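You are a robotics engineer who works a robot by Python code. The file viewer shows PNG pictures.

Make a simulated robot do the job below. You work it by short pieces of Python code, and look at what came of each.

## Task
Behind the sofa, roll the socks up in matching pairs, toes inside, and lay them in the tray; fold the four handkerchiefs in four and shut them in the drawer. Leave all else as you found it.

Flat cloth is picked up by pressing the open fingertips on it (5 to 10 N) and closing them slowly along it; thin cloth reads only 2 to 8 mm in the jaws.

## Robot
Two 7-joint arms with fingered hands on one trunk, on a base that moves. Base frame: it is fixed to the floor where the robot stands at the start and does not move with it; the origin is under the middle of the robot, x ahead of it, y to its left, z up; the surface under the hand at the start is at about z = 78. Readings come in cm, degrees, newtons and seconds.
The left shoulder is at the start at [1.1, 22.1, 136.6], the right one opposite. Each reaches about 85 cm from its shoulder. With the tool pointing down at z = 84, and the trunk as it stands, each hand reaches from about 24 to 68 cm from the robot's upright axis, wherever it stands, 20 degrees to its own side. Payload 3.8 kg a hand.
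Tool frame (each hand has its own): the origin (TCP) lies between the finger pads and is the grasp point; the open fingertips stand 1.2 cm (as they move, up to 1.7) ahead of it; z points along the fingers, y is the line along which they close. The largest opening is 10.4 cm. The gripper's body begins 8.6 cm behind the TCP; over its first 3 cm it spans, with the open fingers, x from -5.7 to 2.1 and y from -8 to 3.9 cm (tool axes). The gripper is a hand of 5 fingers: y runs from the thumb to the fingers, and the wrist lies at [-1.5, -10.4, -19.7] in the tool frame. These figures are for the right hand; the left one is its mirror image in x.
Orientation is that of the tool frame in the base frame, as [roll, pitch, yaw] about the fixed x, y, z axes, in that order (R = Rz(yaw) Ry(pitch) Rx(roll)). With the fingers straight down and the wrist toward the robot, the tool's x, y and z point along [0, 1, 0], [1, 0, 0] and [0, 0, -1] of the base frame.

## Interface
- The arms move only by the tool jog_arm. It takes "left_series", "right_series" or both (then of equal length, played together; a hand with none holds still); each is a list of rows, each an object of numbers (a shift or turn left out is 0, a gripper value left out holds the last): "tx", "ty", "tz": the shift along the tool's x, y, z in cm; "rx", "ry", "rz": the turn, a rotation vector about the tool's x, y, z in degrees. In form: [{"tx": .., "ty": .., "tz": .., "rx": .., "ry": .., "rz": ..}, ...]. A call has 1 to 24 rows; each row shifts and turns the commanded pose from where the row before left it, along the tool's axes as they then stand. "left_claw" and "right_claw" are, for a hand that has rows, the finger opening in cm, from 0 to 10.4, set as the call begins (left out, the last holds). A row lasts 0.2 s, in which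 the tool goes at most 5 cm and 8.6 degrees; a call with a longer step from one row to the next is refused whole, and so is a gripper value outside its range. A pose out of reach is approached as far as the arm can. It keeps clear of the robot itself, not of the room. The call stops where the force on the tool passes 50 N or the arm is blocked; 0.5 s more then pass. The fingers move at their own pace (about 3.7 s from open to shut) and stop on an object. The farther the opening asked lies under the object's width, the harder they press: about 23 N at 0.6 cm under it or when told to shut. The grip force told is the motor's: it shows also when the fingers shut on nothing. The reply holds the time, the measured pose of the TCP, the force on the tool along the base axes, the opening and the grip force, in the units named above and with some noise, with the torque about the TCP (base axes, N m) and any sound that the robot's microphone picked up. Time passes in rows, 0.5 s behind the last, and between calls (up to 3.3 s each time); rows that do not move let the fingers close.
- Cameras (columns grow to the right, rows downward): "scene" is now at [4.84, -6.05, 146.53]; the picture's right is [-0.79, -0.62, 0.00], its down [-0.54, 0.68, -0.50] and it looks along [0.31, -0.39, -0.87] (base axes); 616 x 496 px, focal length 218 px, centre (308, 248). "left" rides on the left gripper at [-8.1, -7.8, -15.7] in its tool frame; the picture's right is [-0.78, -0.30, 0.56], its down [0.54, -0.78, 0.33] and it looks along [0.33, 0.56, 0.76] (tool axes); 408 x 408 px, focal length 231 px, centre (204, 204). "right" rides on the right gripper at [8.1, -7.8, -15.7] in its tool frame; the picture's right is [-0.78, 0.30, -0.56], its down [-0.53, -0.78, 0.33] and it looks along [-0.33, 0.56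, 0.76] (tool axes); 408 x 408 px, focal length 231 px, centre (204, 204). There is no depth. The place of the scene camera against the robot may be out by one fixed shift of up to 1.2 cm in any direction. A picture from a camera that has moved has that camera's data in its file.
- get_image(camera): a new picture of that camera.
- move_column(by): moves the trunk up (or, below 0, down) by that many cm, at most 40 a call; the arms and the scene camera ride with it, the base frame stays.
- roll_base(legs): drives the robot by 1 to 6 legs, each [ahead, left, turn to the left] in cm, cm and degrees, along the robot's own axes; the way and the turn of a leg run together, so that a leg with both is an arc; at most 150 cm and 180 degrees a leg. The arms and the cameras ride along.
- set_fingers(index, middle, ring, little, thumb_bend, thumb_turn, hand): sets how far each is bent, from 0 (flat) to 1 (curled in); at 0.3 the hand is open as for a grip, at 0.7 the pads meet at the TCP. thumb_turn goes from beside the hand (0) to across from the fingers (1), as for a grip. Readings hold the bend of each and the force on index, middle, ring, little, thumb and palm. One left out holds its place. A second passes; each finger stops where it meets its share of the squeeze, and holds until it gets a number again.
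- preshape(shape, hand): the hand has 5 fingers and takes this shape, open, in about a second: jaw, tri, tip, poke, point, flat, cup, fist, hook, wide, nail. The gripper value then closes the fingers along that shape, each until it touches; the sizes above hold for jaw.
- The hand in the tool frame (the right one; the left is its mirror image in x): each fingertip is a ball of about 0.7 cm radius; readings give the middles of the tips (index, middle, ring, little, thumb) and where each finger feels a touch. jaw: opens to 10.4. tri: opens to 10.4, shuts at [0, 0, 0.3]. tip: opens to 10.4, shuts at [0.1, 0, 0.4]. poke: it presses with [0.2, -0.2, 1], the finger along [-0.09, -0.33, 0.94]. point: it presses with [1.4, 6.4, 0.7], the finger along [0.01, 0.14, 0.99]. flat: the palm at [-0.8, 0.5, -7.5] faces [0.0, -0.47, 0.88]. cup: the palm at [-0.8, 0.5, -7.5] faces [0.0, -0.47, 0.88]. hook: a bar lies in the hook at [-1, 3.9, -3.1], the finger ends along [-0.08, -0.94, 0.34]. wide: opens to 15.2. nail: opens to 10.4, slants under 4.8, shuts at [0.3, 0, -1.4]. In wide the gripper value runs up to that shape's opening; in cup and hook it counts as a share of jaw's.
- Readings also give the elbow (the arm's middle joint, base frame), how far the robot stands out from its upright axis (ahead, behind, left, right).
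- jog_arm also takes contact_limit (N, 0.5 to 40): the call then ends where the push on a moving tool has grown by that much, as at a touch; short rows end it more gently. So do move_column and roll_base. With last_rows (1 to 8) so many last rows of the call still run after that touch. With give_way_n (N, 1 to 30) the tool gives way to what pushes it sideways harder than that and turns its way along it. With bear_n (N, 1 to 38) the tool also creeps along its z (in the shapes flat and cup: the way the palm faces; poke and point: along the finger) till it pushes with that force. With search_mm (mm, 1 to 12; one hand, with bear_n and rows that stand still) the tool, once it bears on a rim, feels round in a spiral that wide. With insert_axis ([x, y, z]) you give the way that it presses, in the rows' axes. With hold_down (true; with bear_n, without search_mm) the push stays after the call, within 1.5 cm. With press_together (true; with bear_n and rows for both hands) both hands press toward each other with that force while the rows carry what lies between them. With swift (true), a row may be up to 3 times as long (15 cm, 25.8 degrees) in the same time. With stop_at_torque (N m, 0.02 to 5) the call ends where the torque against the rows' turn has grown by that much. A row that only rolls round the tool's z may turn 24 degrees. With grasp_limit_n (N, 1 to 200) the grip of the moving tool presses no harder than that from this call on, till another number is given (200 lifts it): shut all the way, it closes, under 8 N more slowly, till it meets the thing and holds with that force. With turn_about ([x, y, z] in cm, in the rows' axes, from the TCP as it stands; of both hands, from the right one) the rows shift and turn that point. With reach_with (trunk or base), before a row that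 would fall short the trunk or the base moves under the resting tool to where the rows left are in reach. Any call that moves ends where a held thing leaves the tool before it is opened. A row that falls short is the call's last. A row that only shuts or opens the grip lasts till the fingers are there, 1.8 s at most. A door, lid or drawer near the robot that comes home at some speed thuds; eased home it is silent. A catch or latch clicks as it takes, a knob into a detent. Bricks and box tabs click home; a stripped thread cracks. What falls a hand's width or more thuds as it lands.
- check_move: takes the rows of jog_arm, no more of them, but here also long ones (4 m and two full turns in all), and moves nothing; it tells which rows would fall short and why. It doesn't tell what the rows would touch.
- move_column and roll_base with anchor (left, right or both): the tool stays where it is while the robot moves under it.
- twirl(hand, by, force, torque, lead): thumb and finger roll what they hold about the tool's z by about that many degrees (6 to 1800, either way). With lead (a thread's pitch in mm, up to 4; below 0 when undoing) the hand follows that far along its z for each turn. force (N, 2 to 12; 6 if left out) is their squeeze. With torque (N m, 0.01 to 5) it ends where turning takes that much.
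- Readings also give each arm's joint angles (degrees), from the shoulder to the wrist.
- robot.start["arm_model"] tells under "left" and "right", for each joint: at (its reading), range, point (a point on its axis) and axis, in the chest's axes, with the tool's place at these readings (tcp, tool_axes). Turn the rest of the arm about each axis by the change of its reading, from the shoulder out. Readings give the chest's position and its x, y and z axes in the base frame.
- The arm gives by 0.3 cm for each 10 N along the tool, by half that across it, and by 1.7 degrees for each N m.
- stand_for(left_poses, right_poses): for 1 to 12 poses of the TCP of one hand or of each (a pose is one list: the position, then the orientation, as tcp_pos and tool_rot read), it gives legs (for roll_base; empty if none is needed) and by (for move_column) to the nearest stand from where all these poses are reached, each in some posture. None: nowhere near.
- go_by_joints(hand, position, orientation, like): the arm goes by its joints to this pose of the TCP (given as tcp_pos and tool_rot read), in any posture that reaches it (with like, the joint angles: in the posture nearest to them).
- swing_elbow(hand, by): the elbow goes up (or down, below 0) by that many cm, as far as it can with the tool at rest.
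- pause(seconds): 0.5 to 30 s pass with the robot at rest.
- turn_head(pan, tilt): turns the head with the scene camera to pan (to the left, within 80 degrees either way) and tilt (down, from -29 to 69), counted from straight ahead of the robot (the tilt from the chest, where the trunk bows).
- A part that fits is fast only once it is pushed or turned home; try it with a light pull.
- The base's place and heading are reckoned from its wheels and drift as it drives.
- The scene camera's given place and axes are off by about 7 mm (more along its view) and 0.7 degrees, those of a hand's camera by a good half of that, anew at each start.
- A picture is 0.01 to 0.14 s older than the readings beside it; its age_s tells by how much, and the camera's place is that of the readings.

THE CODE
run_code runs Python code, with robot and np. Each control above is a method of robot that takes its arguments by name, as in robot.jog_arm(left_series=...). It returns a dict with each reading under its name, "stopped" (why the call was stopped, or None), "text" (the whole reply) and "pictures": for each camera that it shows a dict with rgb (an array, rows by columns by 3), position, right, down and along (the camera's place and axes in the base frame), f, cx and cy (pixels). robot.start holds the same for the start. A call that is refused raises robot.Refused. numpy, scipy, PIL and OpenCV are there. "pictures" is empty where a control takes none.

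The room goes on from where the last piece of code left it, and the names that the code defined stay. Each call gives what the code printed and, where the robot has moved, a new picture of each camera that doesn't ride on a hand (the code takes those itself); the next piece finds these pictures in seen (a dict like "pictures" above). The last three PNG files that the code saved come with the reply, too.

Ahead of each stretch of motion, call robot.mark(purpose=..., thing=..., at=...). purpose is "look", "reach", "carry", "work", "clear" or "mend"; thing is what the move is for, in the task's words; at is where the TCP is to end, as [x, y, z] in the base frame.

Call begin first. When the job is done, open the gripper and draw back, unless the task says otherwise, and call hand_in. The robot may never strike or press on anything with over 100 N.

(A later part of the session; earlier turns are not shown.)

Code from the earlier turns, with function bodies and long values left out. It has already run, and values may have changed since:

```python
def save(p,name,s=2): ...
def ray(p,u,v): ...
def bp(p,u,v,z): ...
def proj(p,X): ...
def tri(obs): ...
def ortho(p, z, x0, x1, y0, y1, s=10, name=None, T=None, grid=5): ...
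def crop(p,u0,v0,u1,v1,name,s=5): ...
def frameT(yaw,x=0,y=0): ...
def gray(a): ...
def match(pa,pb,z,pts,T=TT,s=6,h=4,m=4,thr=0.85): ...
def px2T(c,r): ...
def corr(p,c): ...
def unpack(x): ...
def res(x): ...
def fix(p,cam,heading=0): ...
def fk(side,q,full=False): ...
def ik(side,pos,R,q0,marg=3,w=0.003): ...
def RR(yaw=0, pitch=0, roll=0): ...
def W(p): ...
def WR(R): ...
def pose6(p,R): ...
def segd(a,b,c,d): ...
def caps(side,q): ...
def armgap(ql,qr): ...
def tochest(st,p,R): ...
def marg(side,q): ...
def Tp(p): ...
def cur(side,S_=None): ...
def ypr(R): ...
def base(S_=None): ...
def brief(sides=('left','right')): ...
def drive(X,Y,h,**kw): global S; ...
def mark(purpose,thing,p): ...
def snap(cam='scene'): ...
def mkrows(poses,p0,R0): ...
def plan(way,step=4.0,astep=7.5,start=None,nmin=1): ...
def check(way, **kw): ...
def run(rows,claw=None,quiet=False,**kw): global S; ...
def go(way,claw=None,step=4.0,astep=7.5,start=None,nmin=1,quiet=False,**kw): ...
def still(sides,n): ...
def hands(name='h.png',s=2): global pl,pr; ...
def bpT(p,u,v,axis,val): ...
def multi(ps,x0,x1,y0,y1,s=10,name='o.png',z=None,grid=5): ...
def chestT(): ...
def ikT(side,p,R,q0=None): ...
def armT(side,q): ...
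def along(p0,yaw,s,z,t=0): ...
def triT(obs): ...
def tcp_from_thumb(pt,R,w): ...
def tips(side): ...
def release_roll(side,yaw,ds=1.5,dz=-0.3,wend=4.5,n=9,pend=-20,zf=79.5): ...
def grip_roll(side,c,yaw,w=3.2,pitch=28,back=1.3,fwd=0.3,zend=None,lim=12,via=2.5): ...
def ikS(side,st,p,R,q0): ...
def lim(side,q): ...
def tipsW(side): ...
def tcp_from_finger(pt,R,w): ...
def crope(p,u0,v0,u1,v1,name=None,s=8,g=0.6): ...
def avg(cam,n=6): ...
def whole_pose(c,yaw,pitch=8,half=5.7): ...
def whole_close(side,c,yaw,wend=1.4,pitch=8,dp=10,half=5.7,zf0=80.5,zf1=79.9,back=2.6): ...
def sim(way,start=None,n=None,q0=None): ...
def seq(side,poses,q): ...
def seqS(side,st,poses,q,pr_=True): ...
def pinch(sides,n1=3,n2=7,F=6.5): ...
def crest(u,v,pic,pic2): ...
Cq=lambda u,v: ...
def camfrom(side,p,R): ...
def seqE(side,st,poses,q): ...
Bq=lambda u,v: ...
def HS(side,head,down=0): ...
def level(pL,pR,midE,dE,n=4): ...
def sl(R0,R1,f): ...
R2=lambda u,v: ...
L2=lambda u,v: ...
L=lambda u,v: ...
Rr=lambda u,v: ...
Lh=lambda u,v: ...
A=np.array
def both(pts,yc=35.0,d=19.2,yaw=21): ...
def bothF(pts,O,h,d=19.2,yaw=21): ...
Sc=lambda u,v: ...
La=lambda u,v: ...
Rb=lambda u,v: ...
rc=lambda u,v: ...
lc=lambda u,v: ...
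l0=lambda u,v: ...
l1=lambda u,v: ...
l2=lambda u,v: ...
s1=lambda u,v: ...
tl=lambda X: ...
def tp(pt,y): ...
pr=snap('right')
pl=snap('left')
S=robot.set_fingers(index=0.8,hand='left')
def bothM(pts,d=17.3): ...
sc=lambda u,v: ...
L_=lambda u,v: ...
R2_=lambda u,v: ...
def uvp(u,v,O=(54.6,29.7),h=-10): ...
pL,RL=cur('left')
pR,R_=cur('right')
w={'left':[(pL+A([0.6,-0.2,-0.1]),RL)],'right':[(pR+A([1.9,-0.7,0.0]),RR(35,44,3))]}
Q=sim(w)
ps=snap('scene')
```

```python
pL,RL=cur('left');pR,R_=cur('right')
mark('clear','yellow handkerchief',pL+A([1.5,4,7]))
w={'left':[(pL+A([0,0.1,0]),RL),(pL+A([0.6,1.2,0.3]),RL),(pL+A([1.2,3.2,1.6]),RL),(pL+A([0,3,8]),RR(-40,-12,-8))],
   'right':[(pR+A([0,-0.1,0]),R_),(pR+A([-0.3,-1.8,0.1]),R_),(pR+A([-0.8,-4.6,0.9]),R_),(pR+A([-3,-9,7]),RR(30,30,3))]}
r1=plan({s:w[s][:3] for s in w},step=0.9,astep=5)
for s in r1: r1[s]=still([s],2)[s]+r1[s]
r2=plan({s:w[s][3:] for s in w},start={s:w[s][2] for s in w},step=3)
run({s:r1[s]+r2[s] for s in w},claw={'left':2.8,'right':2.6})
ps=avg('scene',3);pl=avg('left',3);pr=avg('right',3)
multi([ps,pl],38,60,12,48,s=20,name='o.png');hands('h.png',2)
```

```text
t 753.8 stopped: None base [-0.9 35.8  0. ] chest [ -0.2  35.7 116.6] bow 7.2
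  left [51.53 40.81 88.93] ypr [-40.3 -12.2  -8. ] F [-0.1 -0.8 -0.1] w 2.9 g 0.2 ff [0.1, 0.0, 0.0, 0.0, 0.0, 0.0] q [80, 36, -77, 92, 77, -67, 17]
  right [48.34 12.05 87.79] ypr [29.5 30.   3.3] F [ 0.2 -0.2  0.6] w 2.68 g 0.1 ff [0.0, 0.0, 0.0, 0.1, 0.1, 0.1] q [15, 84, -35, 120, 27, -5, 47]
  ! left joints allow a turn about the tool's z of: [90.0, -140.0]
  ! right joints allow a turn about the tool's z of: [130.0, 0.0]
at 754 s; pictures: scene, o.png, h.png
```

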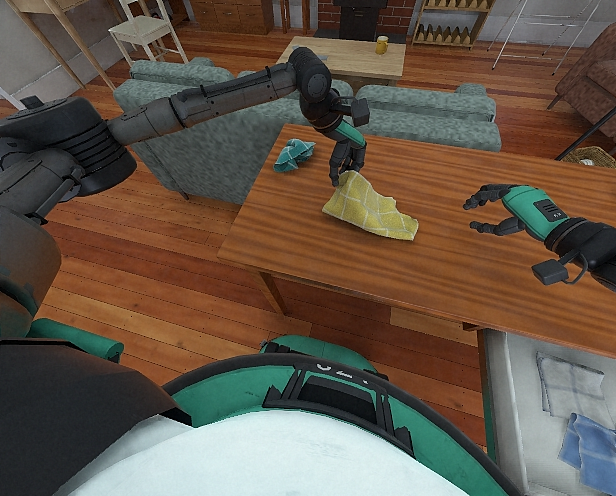

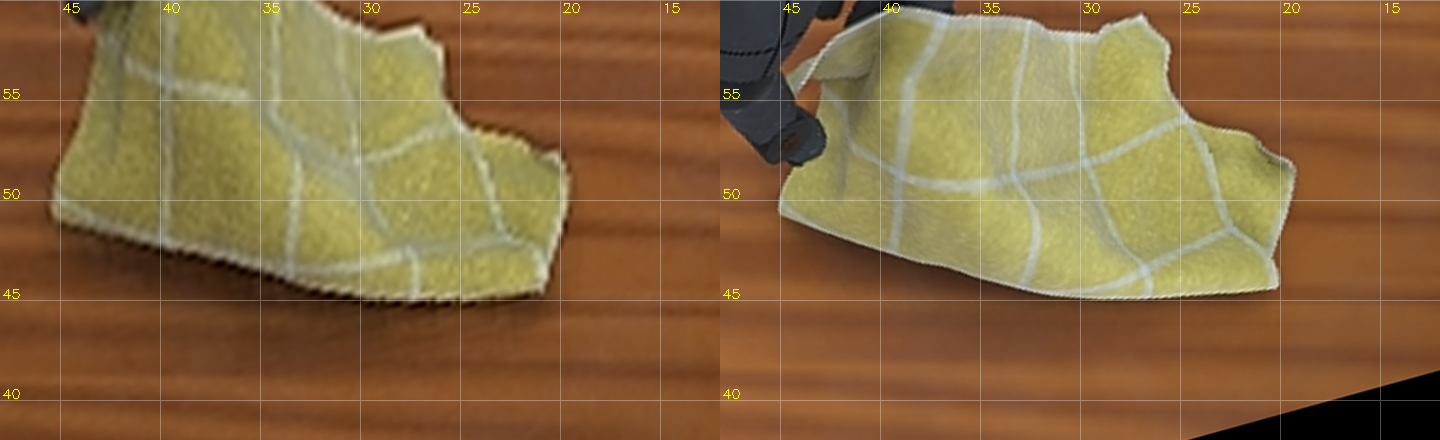

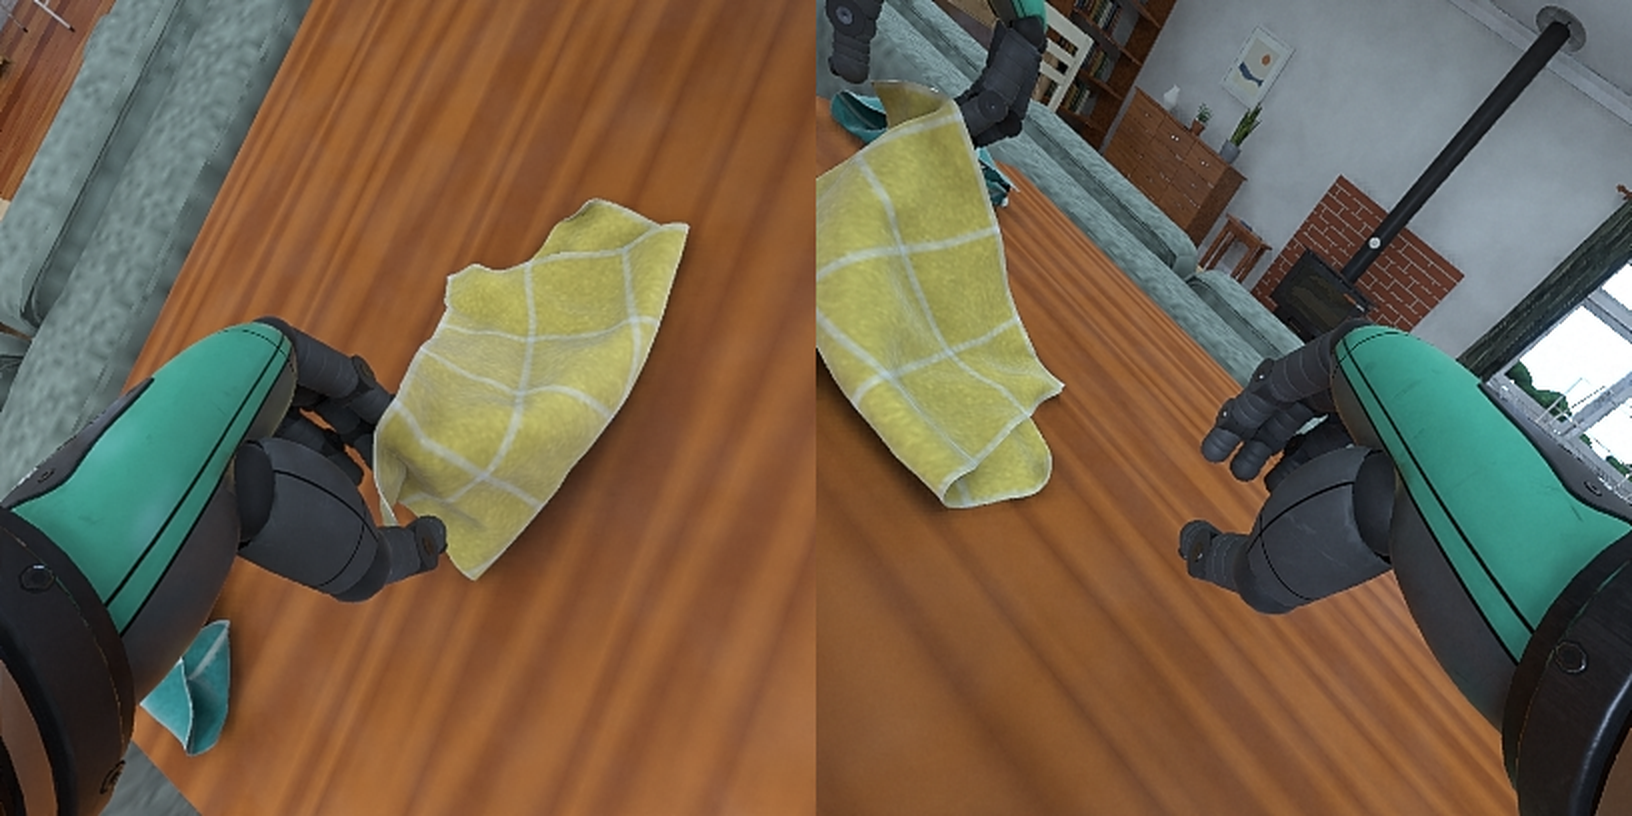

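```python
crop(pl,150,160,260,300,'l.png',8);crop(pr,0,0,130,130,'r.png',8);crop(ps,310,140,430,250,'s.png',9)
print(S['left_fingertips'],tips('left').round(1))
```

```text
[[-0.55, 2.05, 0.35], [1.09, 2.1, 0.42], [2.7, 2.12, 0.06], [4.2, 2.25, -1.2], [-0.01, -2.2, 0.4]] [[52.6 39.1 88.2]
 [53.7 40.3 87.9]
 [54.8 41.6 88.1]
 [56.1 42.6 89. ]
 [49.8 42.2 89. ]]
at 754 s; pictures: l.png, r.png, s.png
```

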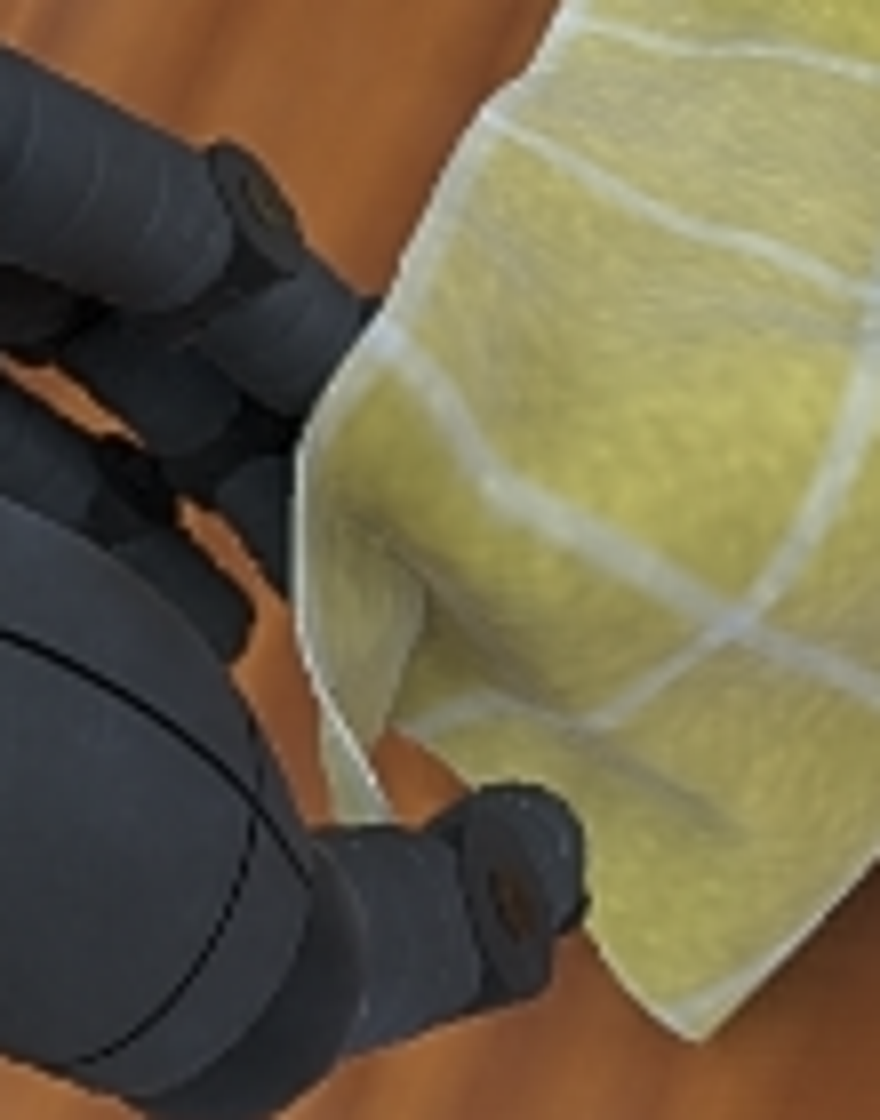

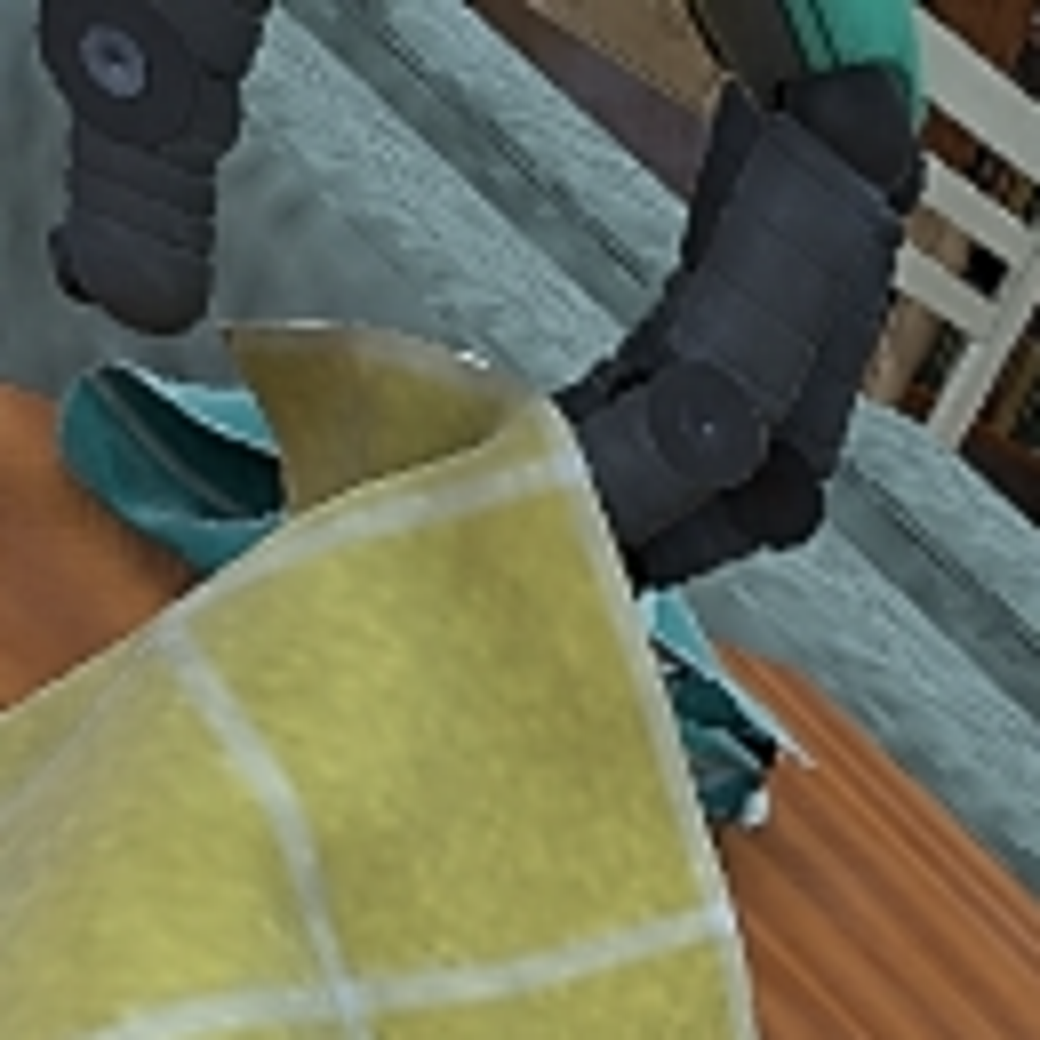

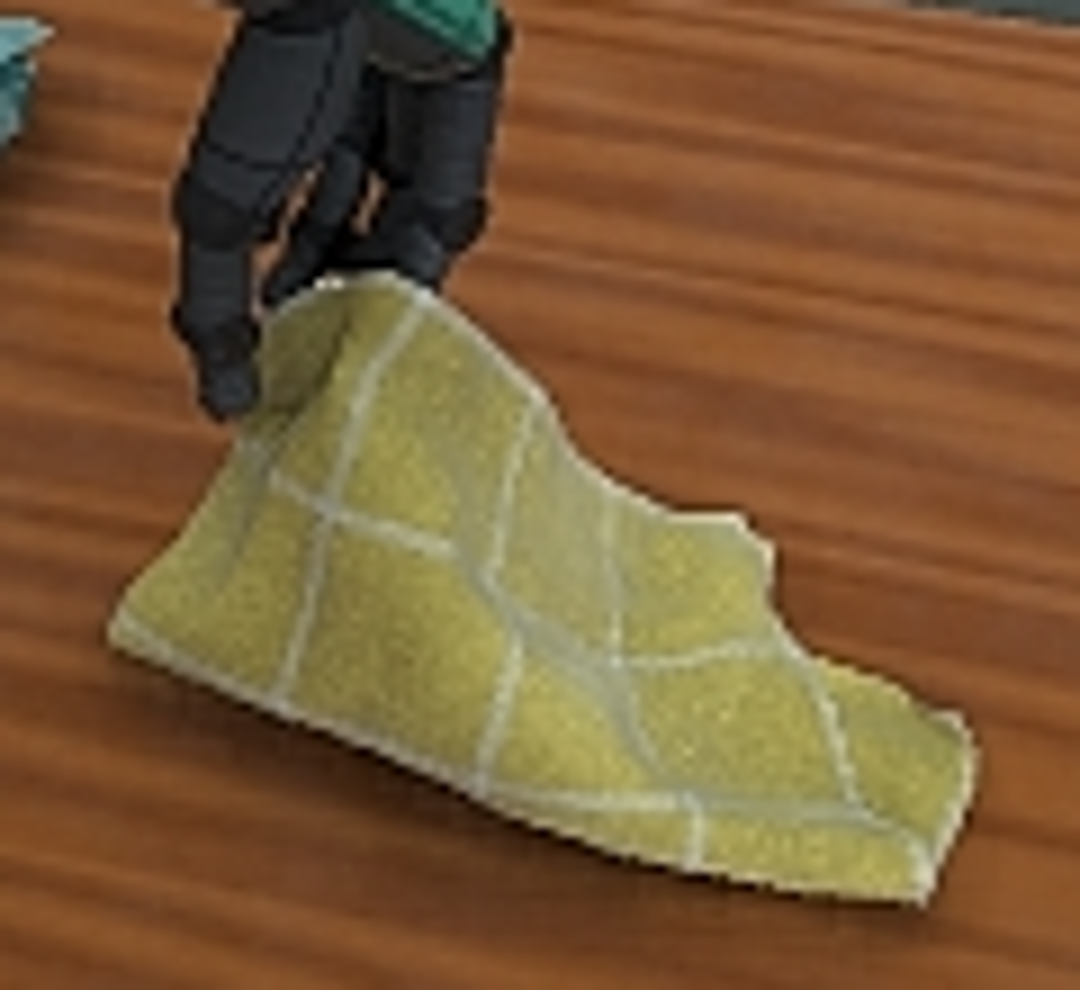

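```python
L_=lambda u,v:(pl,u/2,v/2);R2_=lambda u,v:(pr,(u-816)/2,v/2);sc=lambda u,v:(ps,310+u/9,140+v/9)
crop(pl,200,110,300,200,'l.png',9);crop(pr,60,130,150,240,'r.png',9)
print('G',triT([L_(447,277),R2_(1063,385),sc(742,517)]))
print('hem6',triT([L_(444,326),R2_(1018,320),sc(610,488)]))
print('hem12',triT([L_(422,350),R2_(1000,232),sc(535,402)]))
print('side6',triT([L_(530,262),R2_(1028,412),sc(778,645)]))
print('x66',triT([L_(530,337),R2_(950,355),sc(618,662)]))
print('side12',triT([L_(622,252),R2_(975,462),sc(855,805)]))
print('U',triT([L_(595,200),R2_(1048,488)]))
```

```text
G (array([59.14, 26.97, 77.85]), np.float64(1.4))
hem6 (array([56.71, 31.37, 80.54]), np.float64(1.3))
hem12 (array([55.07, 34.38, 85.24]), np.float64(2.1))
side6 (array([53.81, 25.13, 78.3 ]), np.float64(2.6))
x66 (array([51.57, 30.11, 78.84]), np.float64(1.9))
side12 (array([48.6 , 22.82, 78.  ]), np.float64(1.1))
U (array([51.4 , 19.64, 78.15]), np.float64(1.1))
at 754 s; pictures: l.png, r.png
```

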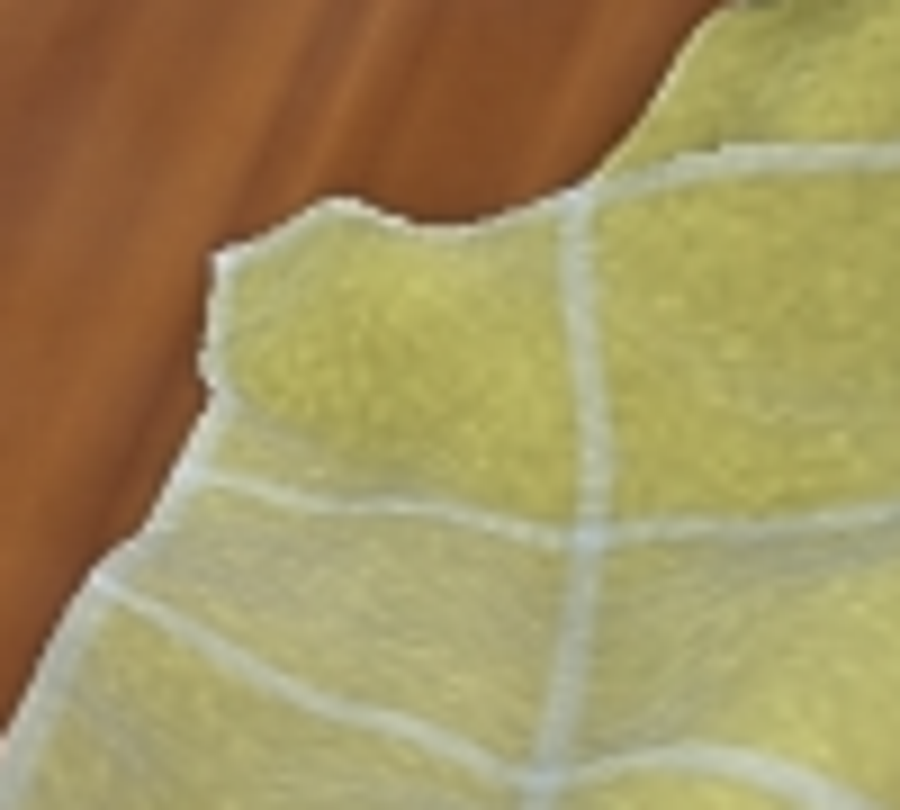

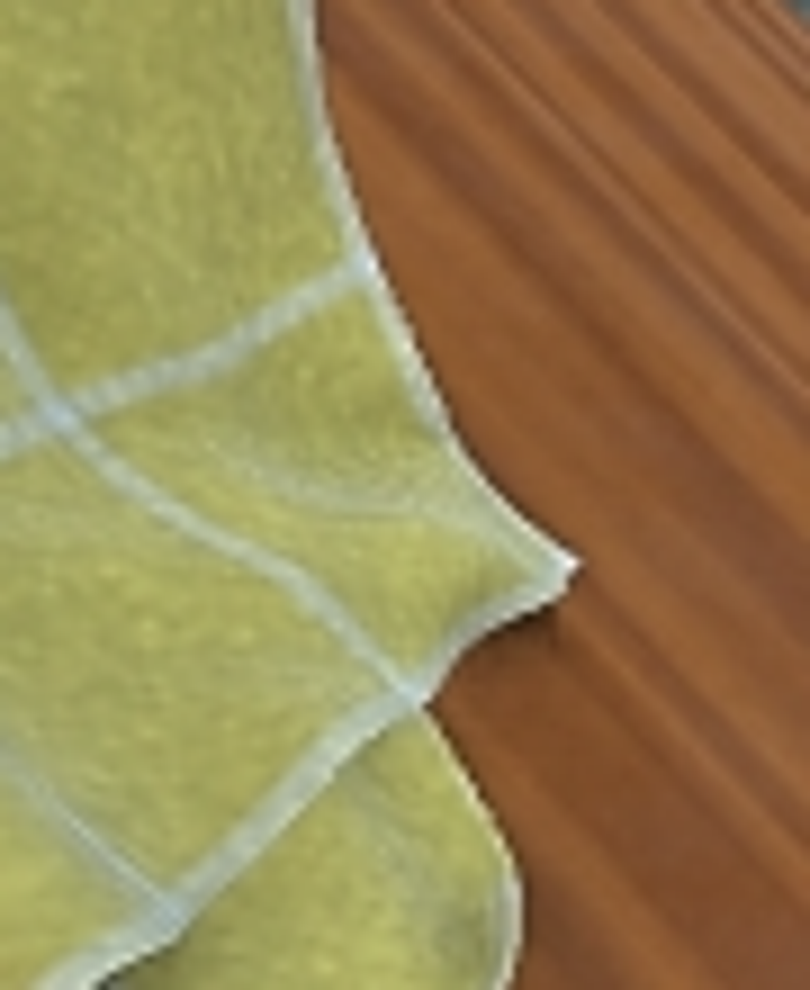

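```python
pL,RL=cur('left');pR,R_=cur('right')
w={'left':[(A((52,39,98)),RR(-55,-5,0)),(A((51,39,110)),RR(-90,5,0))],'right':[(A((48,13,92)),RR(12,14,18)),(A((48,16,93)),HS('right',72,25))]}
Q=sim(w,n=2)
```

```text
0 l [52. 40. 92.] e0.0 47j6 [ 82  36 -76  94  78 -68  13] r [48. 12. 89.] e0.0 22j4 [ 22  85 -38 122  45 -11  38] gap 22.6
 2 l [52. 39. 97.] e0.0 45j6 [ 86  36 -73  96  80 -70   5] r [48. 13. 92.] e0.0 20j4 [ 28  84 -36 124  62 -27  37] gap 21.3
 4 l [ 52.  39. 101.] e0.0 43j6 [ 88  36 -69  94  87 -72  -6] r [48. 14. 92.] e0.0 21j4 [ 27  85 -36 123  66 -23  46] gap 22.0
 6 l [ 52.  39. 105.] e0.0 40j6 [ 89  35 -65  90  95 -75 -18] r [48. 14. 93.] e0.0 21j4 [ 23  86 -36 123  66 -15  59] gap 23.0
 8 l [ 52.  39. 108.] e0.0 36j6 [ 90  33 -62  86 102 -79 -28] r [48. 15. 93.] e0.0 21j4 [ 12  85 -28 123  52  -8  83] gap 24.0
10 l [ 51.  39. 110.] e0.0 31j6 [ 91  31 -59  82 107 -84 -38] r [48. 16. 93.] e0.0 21j4 [ -6  76 -10 123  46  -8  94] gap 24.7
10 l [ 51.  39. 110.] e0.0 31j6 [ 91  31 -59  82 107 -84 -38] r [48. 16. 93.] e0.0 21j4 [ -6  76 -10 123  46  -8  94] gap 24.7
at 754 s; pictures: none, as the robot has not moved
```

```python
mark('mend','yellow handkerchief (regrip and re-lay)',(51,39,110))
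run(still(['left'],6),claw={'left':0},grasp_limit_n=13,quiet=True);print(S['left_fingertips'])
go(w,claw={'right':3.2},step=2.5,astep=6)
print(S['left_fingertips'])
ps=snap('scene');hands('h.png',2);crop(ps,290,40,490,260,'s.png',5)
```

```text
[[-0.73, 0.43, 0.41], [1.03, 0.35, 0.4], [2.82, 0.39, -0.03], [4.35, 0.64, -1.19], [-0.02, -0.55, 0.34]]
t 759.5 stopped: None base [-0.9 35.8  0. ] chest [ -0.2  35.7 116.6] bow 7.2
  left [ 50.96  39.03 110.05] ypr [-90.1   5.2   0.3] F [-0.3 -0.5 -0.1] w 0.0 g 2.5 ff [0.1, 0.0, 0.1, 0.0, 0.0, 0.0] q [91, 32, -60, 82, 108, -83, -38]
  right [47.94 16.01 93.01] ypr [-17.8  -0.   64.8] F [ 0.7 -0.6  0.1] w 3.17 g 0.0 ff [0.1, 0.0, 0.0, 0.0, 0.0, 0.0] q [-2, 80, -16, 123, 27, -6, 116]
  ! left joints allow a turn about the tool's z of: [60.0, -210.0]
  ! right joints allow a turn about the tool's z of: [170.0, -360.0]
[[-0.73, 0.43, 0.41], [1.03, 0.35, 0.4], [2.82, 0.39, -0.03], [4.35, 0.64, -1.19], [-0.02, -0.55, 0.34]]
at 759 s; pictures: scene, h.png, s.png
```

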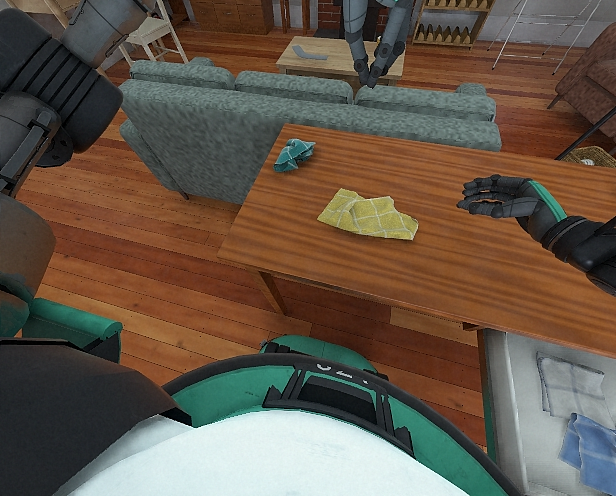

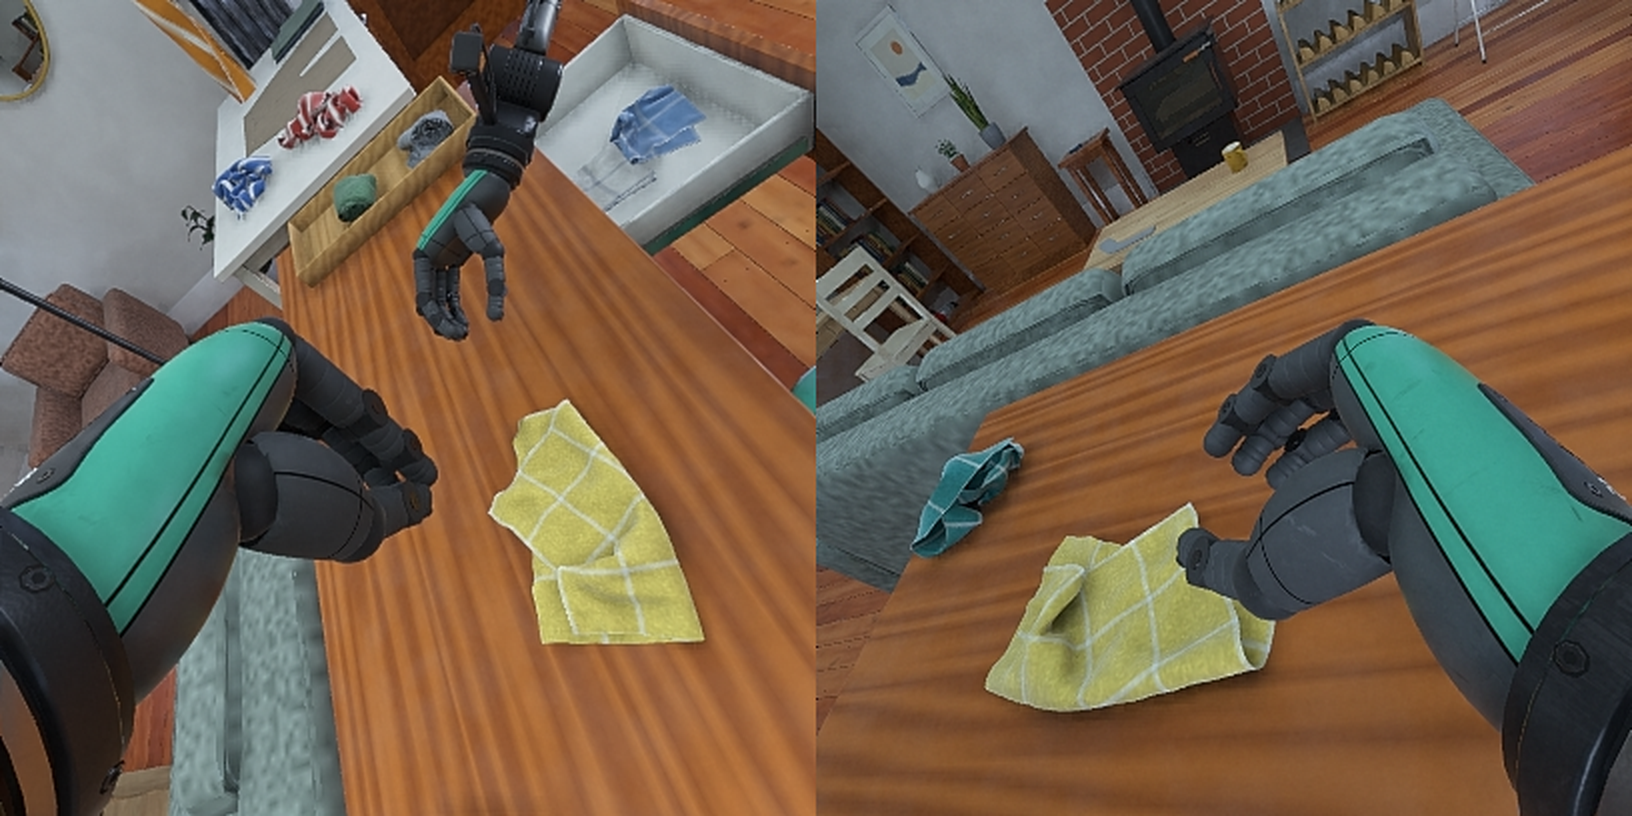

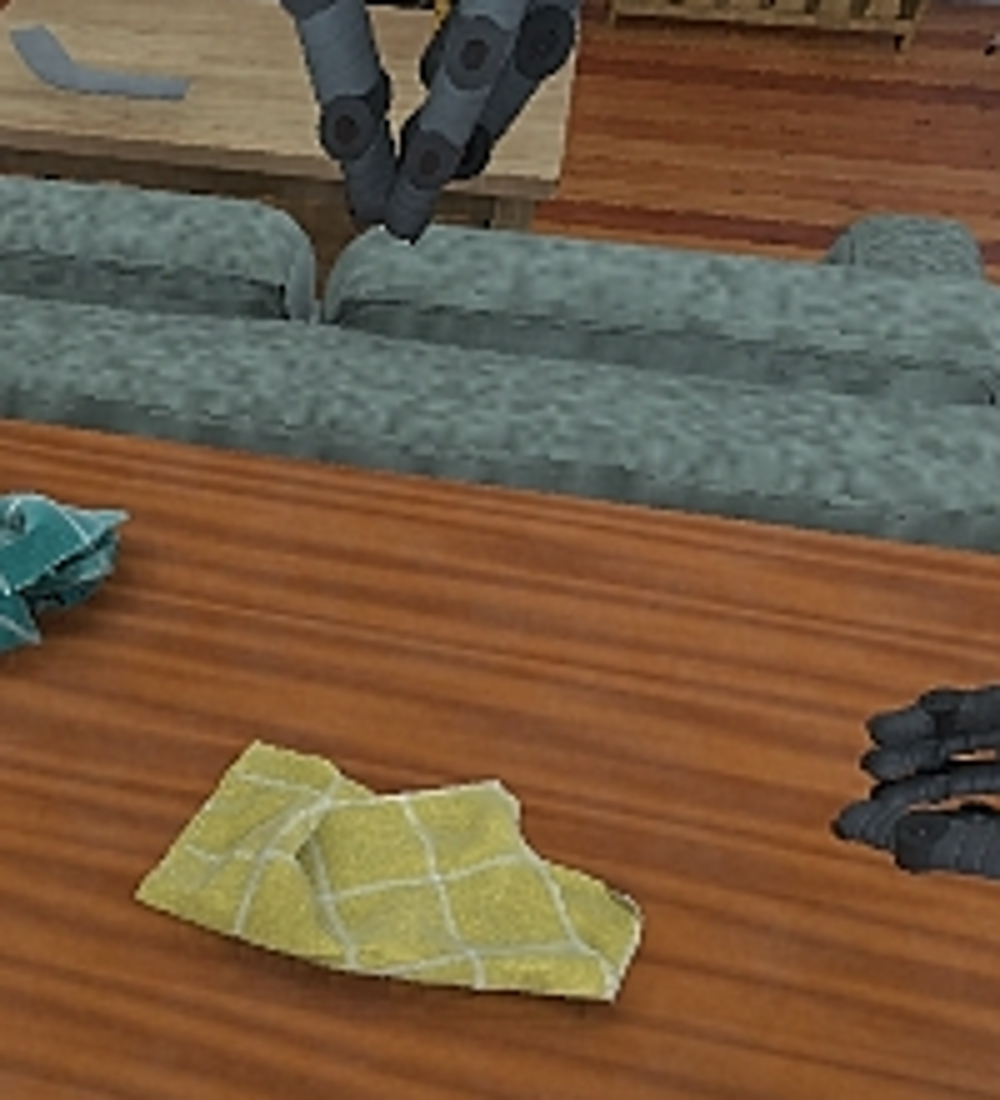

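```python
ps=avg('scene',4);pl=avg('left',4);pr=avg('right',4)
multi([pl,ps],40,66,14,50,s=22,name='o.png');crop(pl,235,190,365,335,'l.png',8);crop(pr,75,240,240,365,'r.png',7)
```

```text
at 759 s; pictures: o.png, l.png, r.png
```

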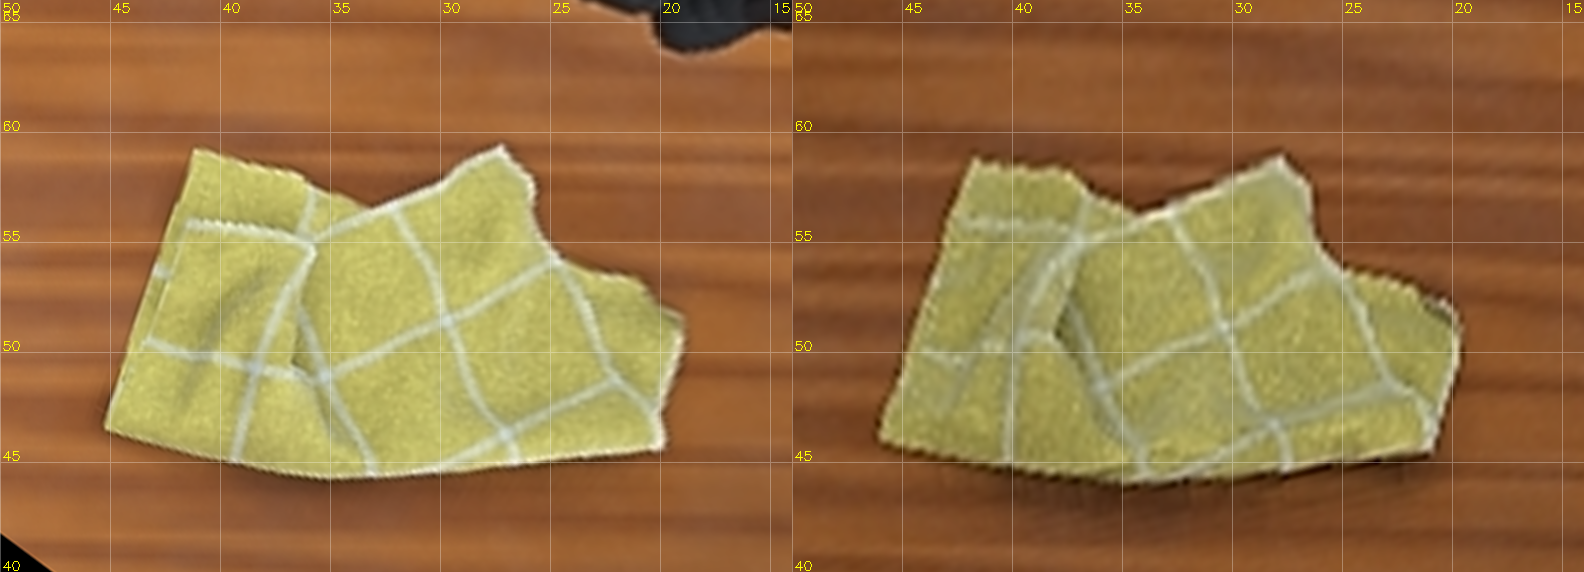

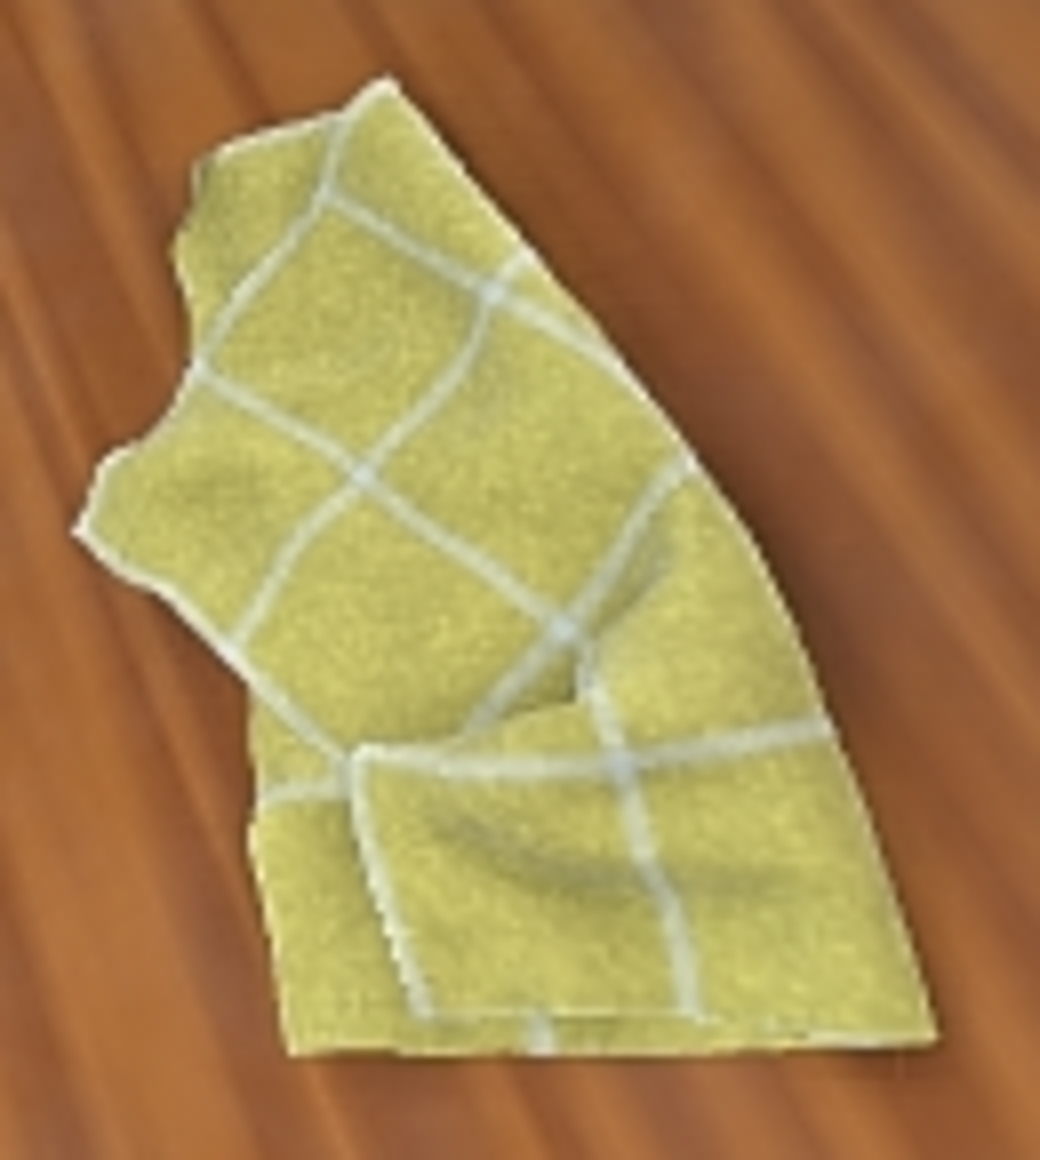

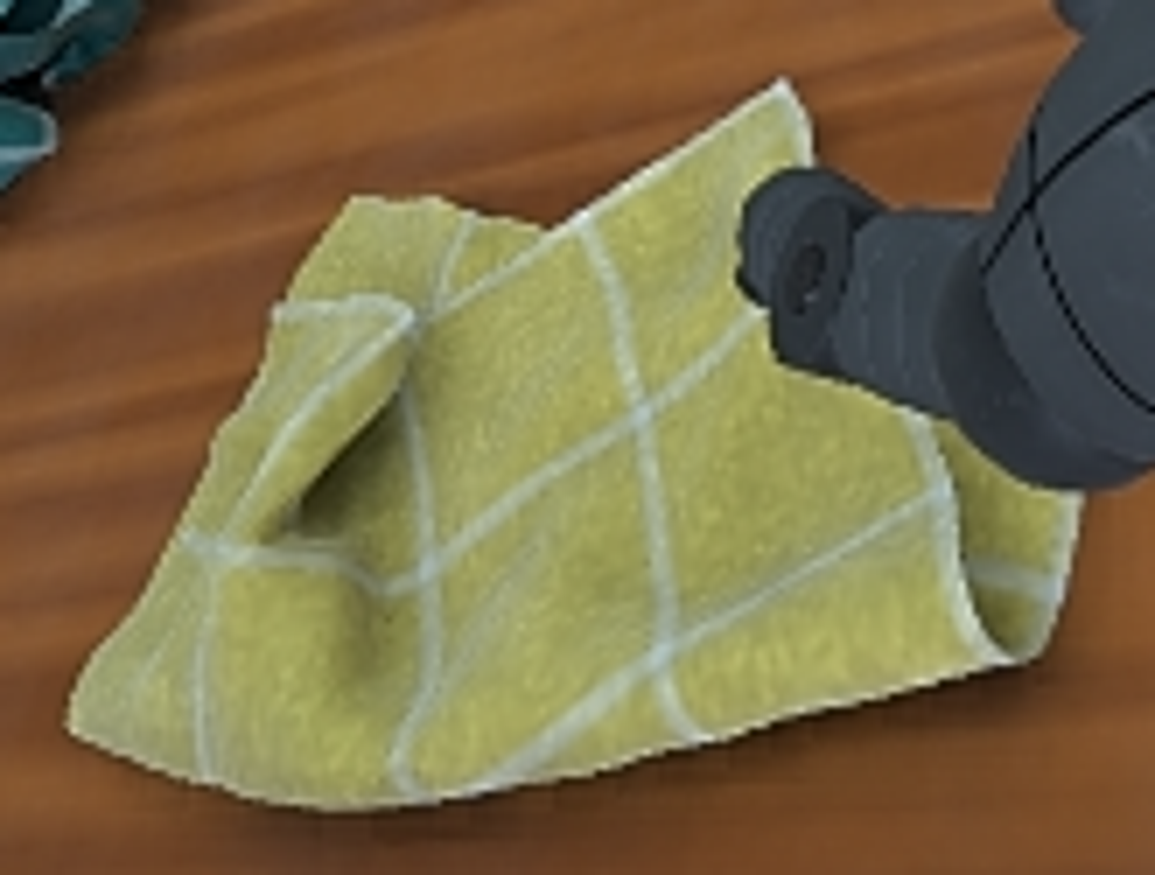

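```python
G=A([59.2,27.4]);gl=A([-0.47,0.88]);gu=A([-0.88,-0.47]);t=G+2.35*gu+2.4*gl;print(t)
seqS('left',(7,30,0),[(A([*t,85]),RR(-120,1)),(A([*t,79]),RR(-128,1))],np.array(S['left_joint angles'],float))
mark('reach','yellow handkerchief, corner',(*t,79.1))
drive(7,30,0)
w={'left':[(A([t[0]+0.3,t[1]+1,90]),RR(-118,2)),(A([*t,82]),RR(-128,1))]}
Q=sim(w,n=3)
```

```text
[56.004  28.4075]
   left 0.0/35j6 0.0/33j6 [ 70  13 -74  57 102 -82 -91]
t 761.4 stopped: None base [ 7.4 30.   0.1] chest [  7.9  29.9 116.6] bow 7.2
  left [ 59.1   33.24 110.05] ypr [-89.9   5.1   0. ] F [-0.1 -0.4  0.1] w 0.0 g 2.9 ff [0.1, 0.0, 0.0, 0.0, 0.0, 0.0] q [91, 31, -60, 82, 108, -83, -38]
  right [56.08 10.21 93.03] ypr [-17.8  -0.   64.7] F [ 0.2 -0.5  0. ] w 3.17 g 0.1 ff [0.0, 0.0, 0.0, 0.0, 0.0, 0.0] q [-2, 80, -16, 123, 27, -6, 115]
 0 l [ 58.  32. 107.] e0.0 32j6 [ 88  31 -61  83 108 -83 -43] gap 21.8
 3 l [57. 30. 96.] e0.0 33j6 [ 80  27 -66  80 106 -82 -60] gap 15.0
 6 l [56. 29. 86.] e0.0 32j6 [ 74  18 -72  68 103 -83 -80] gap 12.6
 7 l [56. 28. 82.] e0.0 31j6 [ 72  15 -73  62 102 -84 -87] gap 13.1
at 761 s; pictures: scene
```

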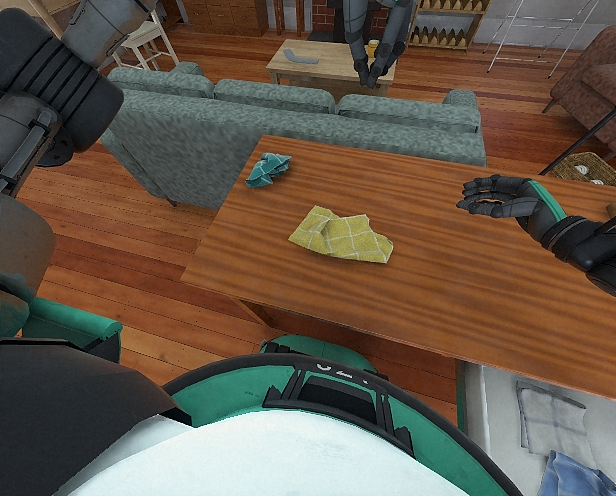

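```python
go(w,claw={'left':2.8})
ps=avg('scene',2);pl=avg('left',3);pr=avg('right',2)
multi([pl,ps],46,66,16,40,s=30,name='o.png');print(tips('left').round(2));hands()
```

```text
t 763.6 stopped: None base [ 7.4 30.   0.1] chest [  7.9  29.9 116.6] bow 7.2
  left [55.96 28.31 81.97] ypr [-128.     0.9    0. ] F [-0.3 -0.6  0.3] w 2.88 g 0.0 ff [0.0, 0.0, 0.0, 0.0, 0.0, 0.0] q [72, 15, -73, 62, 102, -84, -87]
  ! left joints allow a turn about the tool's z of: [80.0, -240.0]
[[54.2  26.96 81.58]
 [55.49 25.88 81.57]
 [56.83 24.91 82.04]
 [57.91 23.91 83.19]
 [57.34 30.02 81.63]]
at 764 s; pictures: scene, o.png, h.png
```

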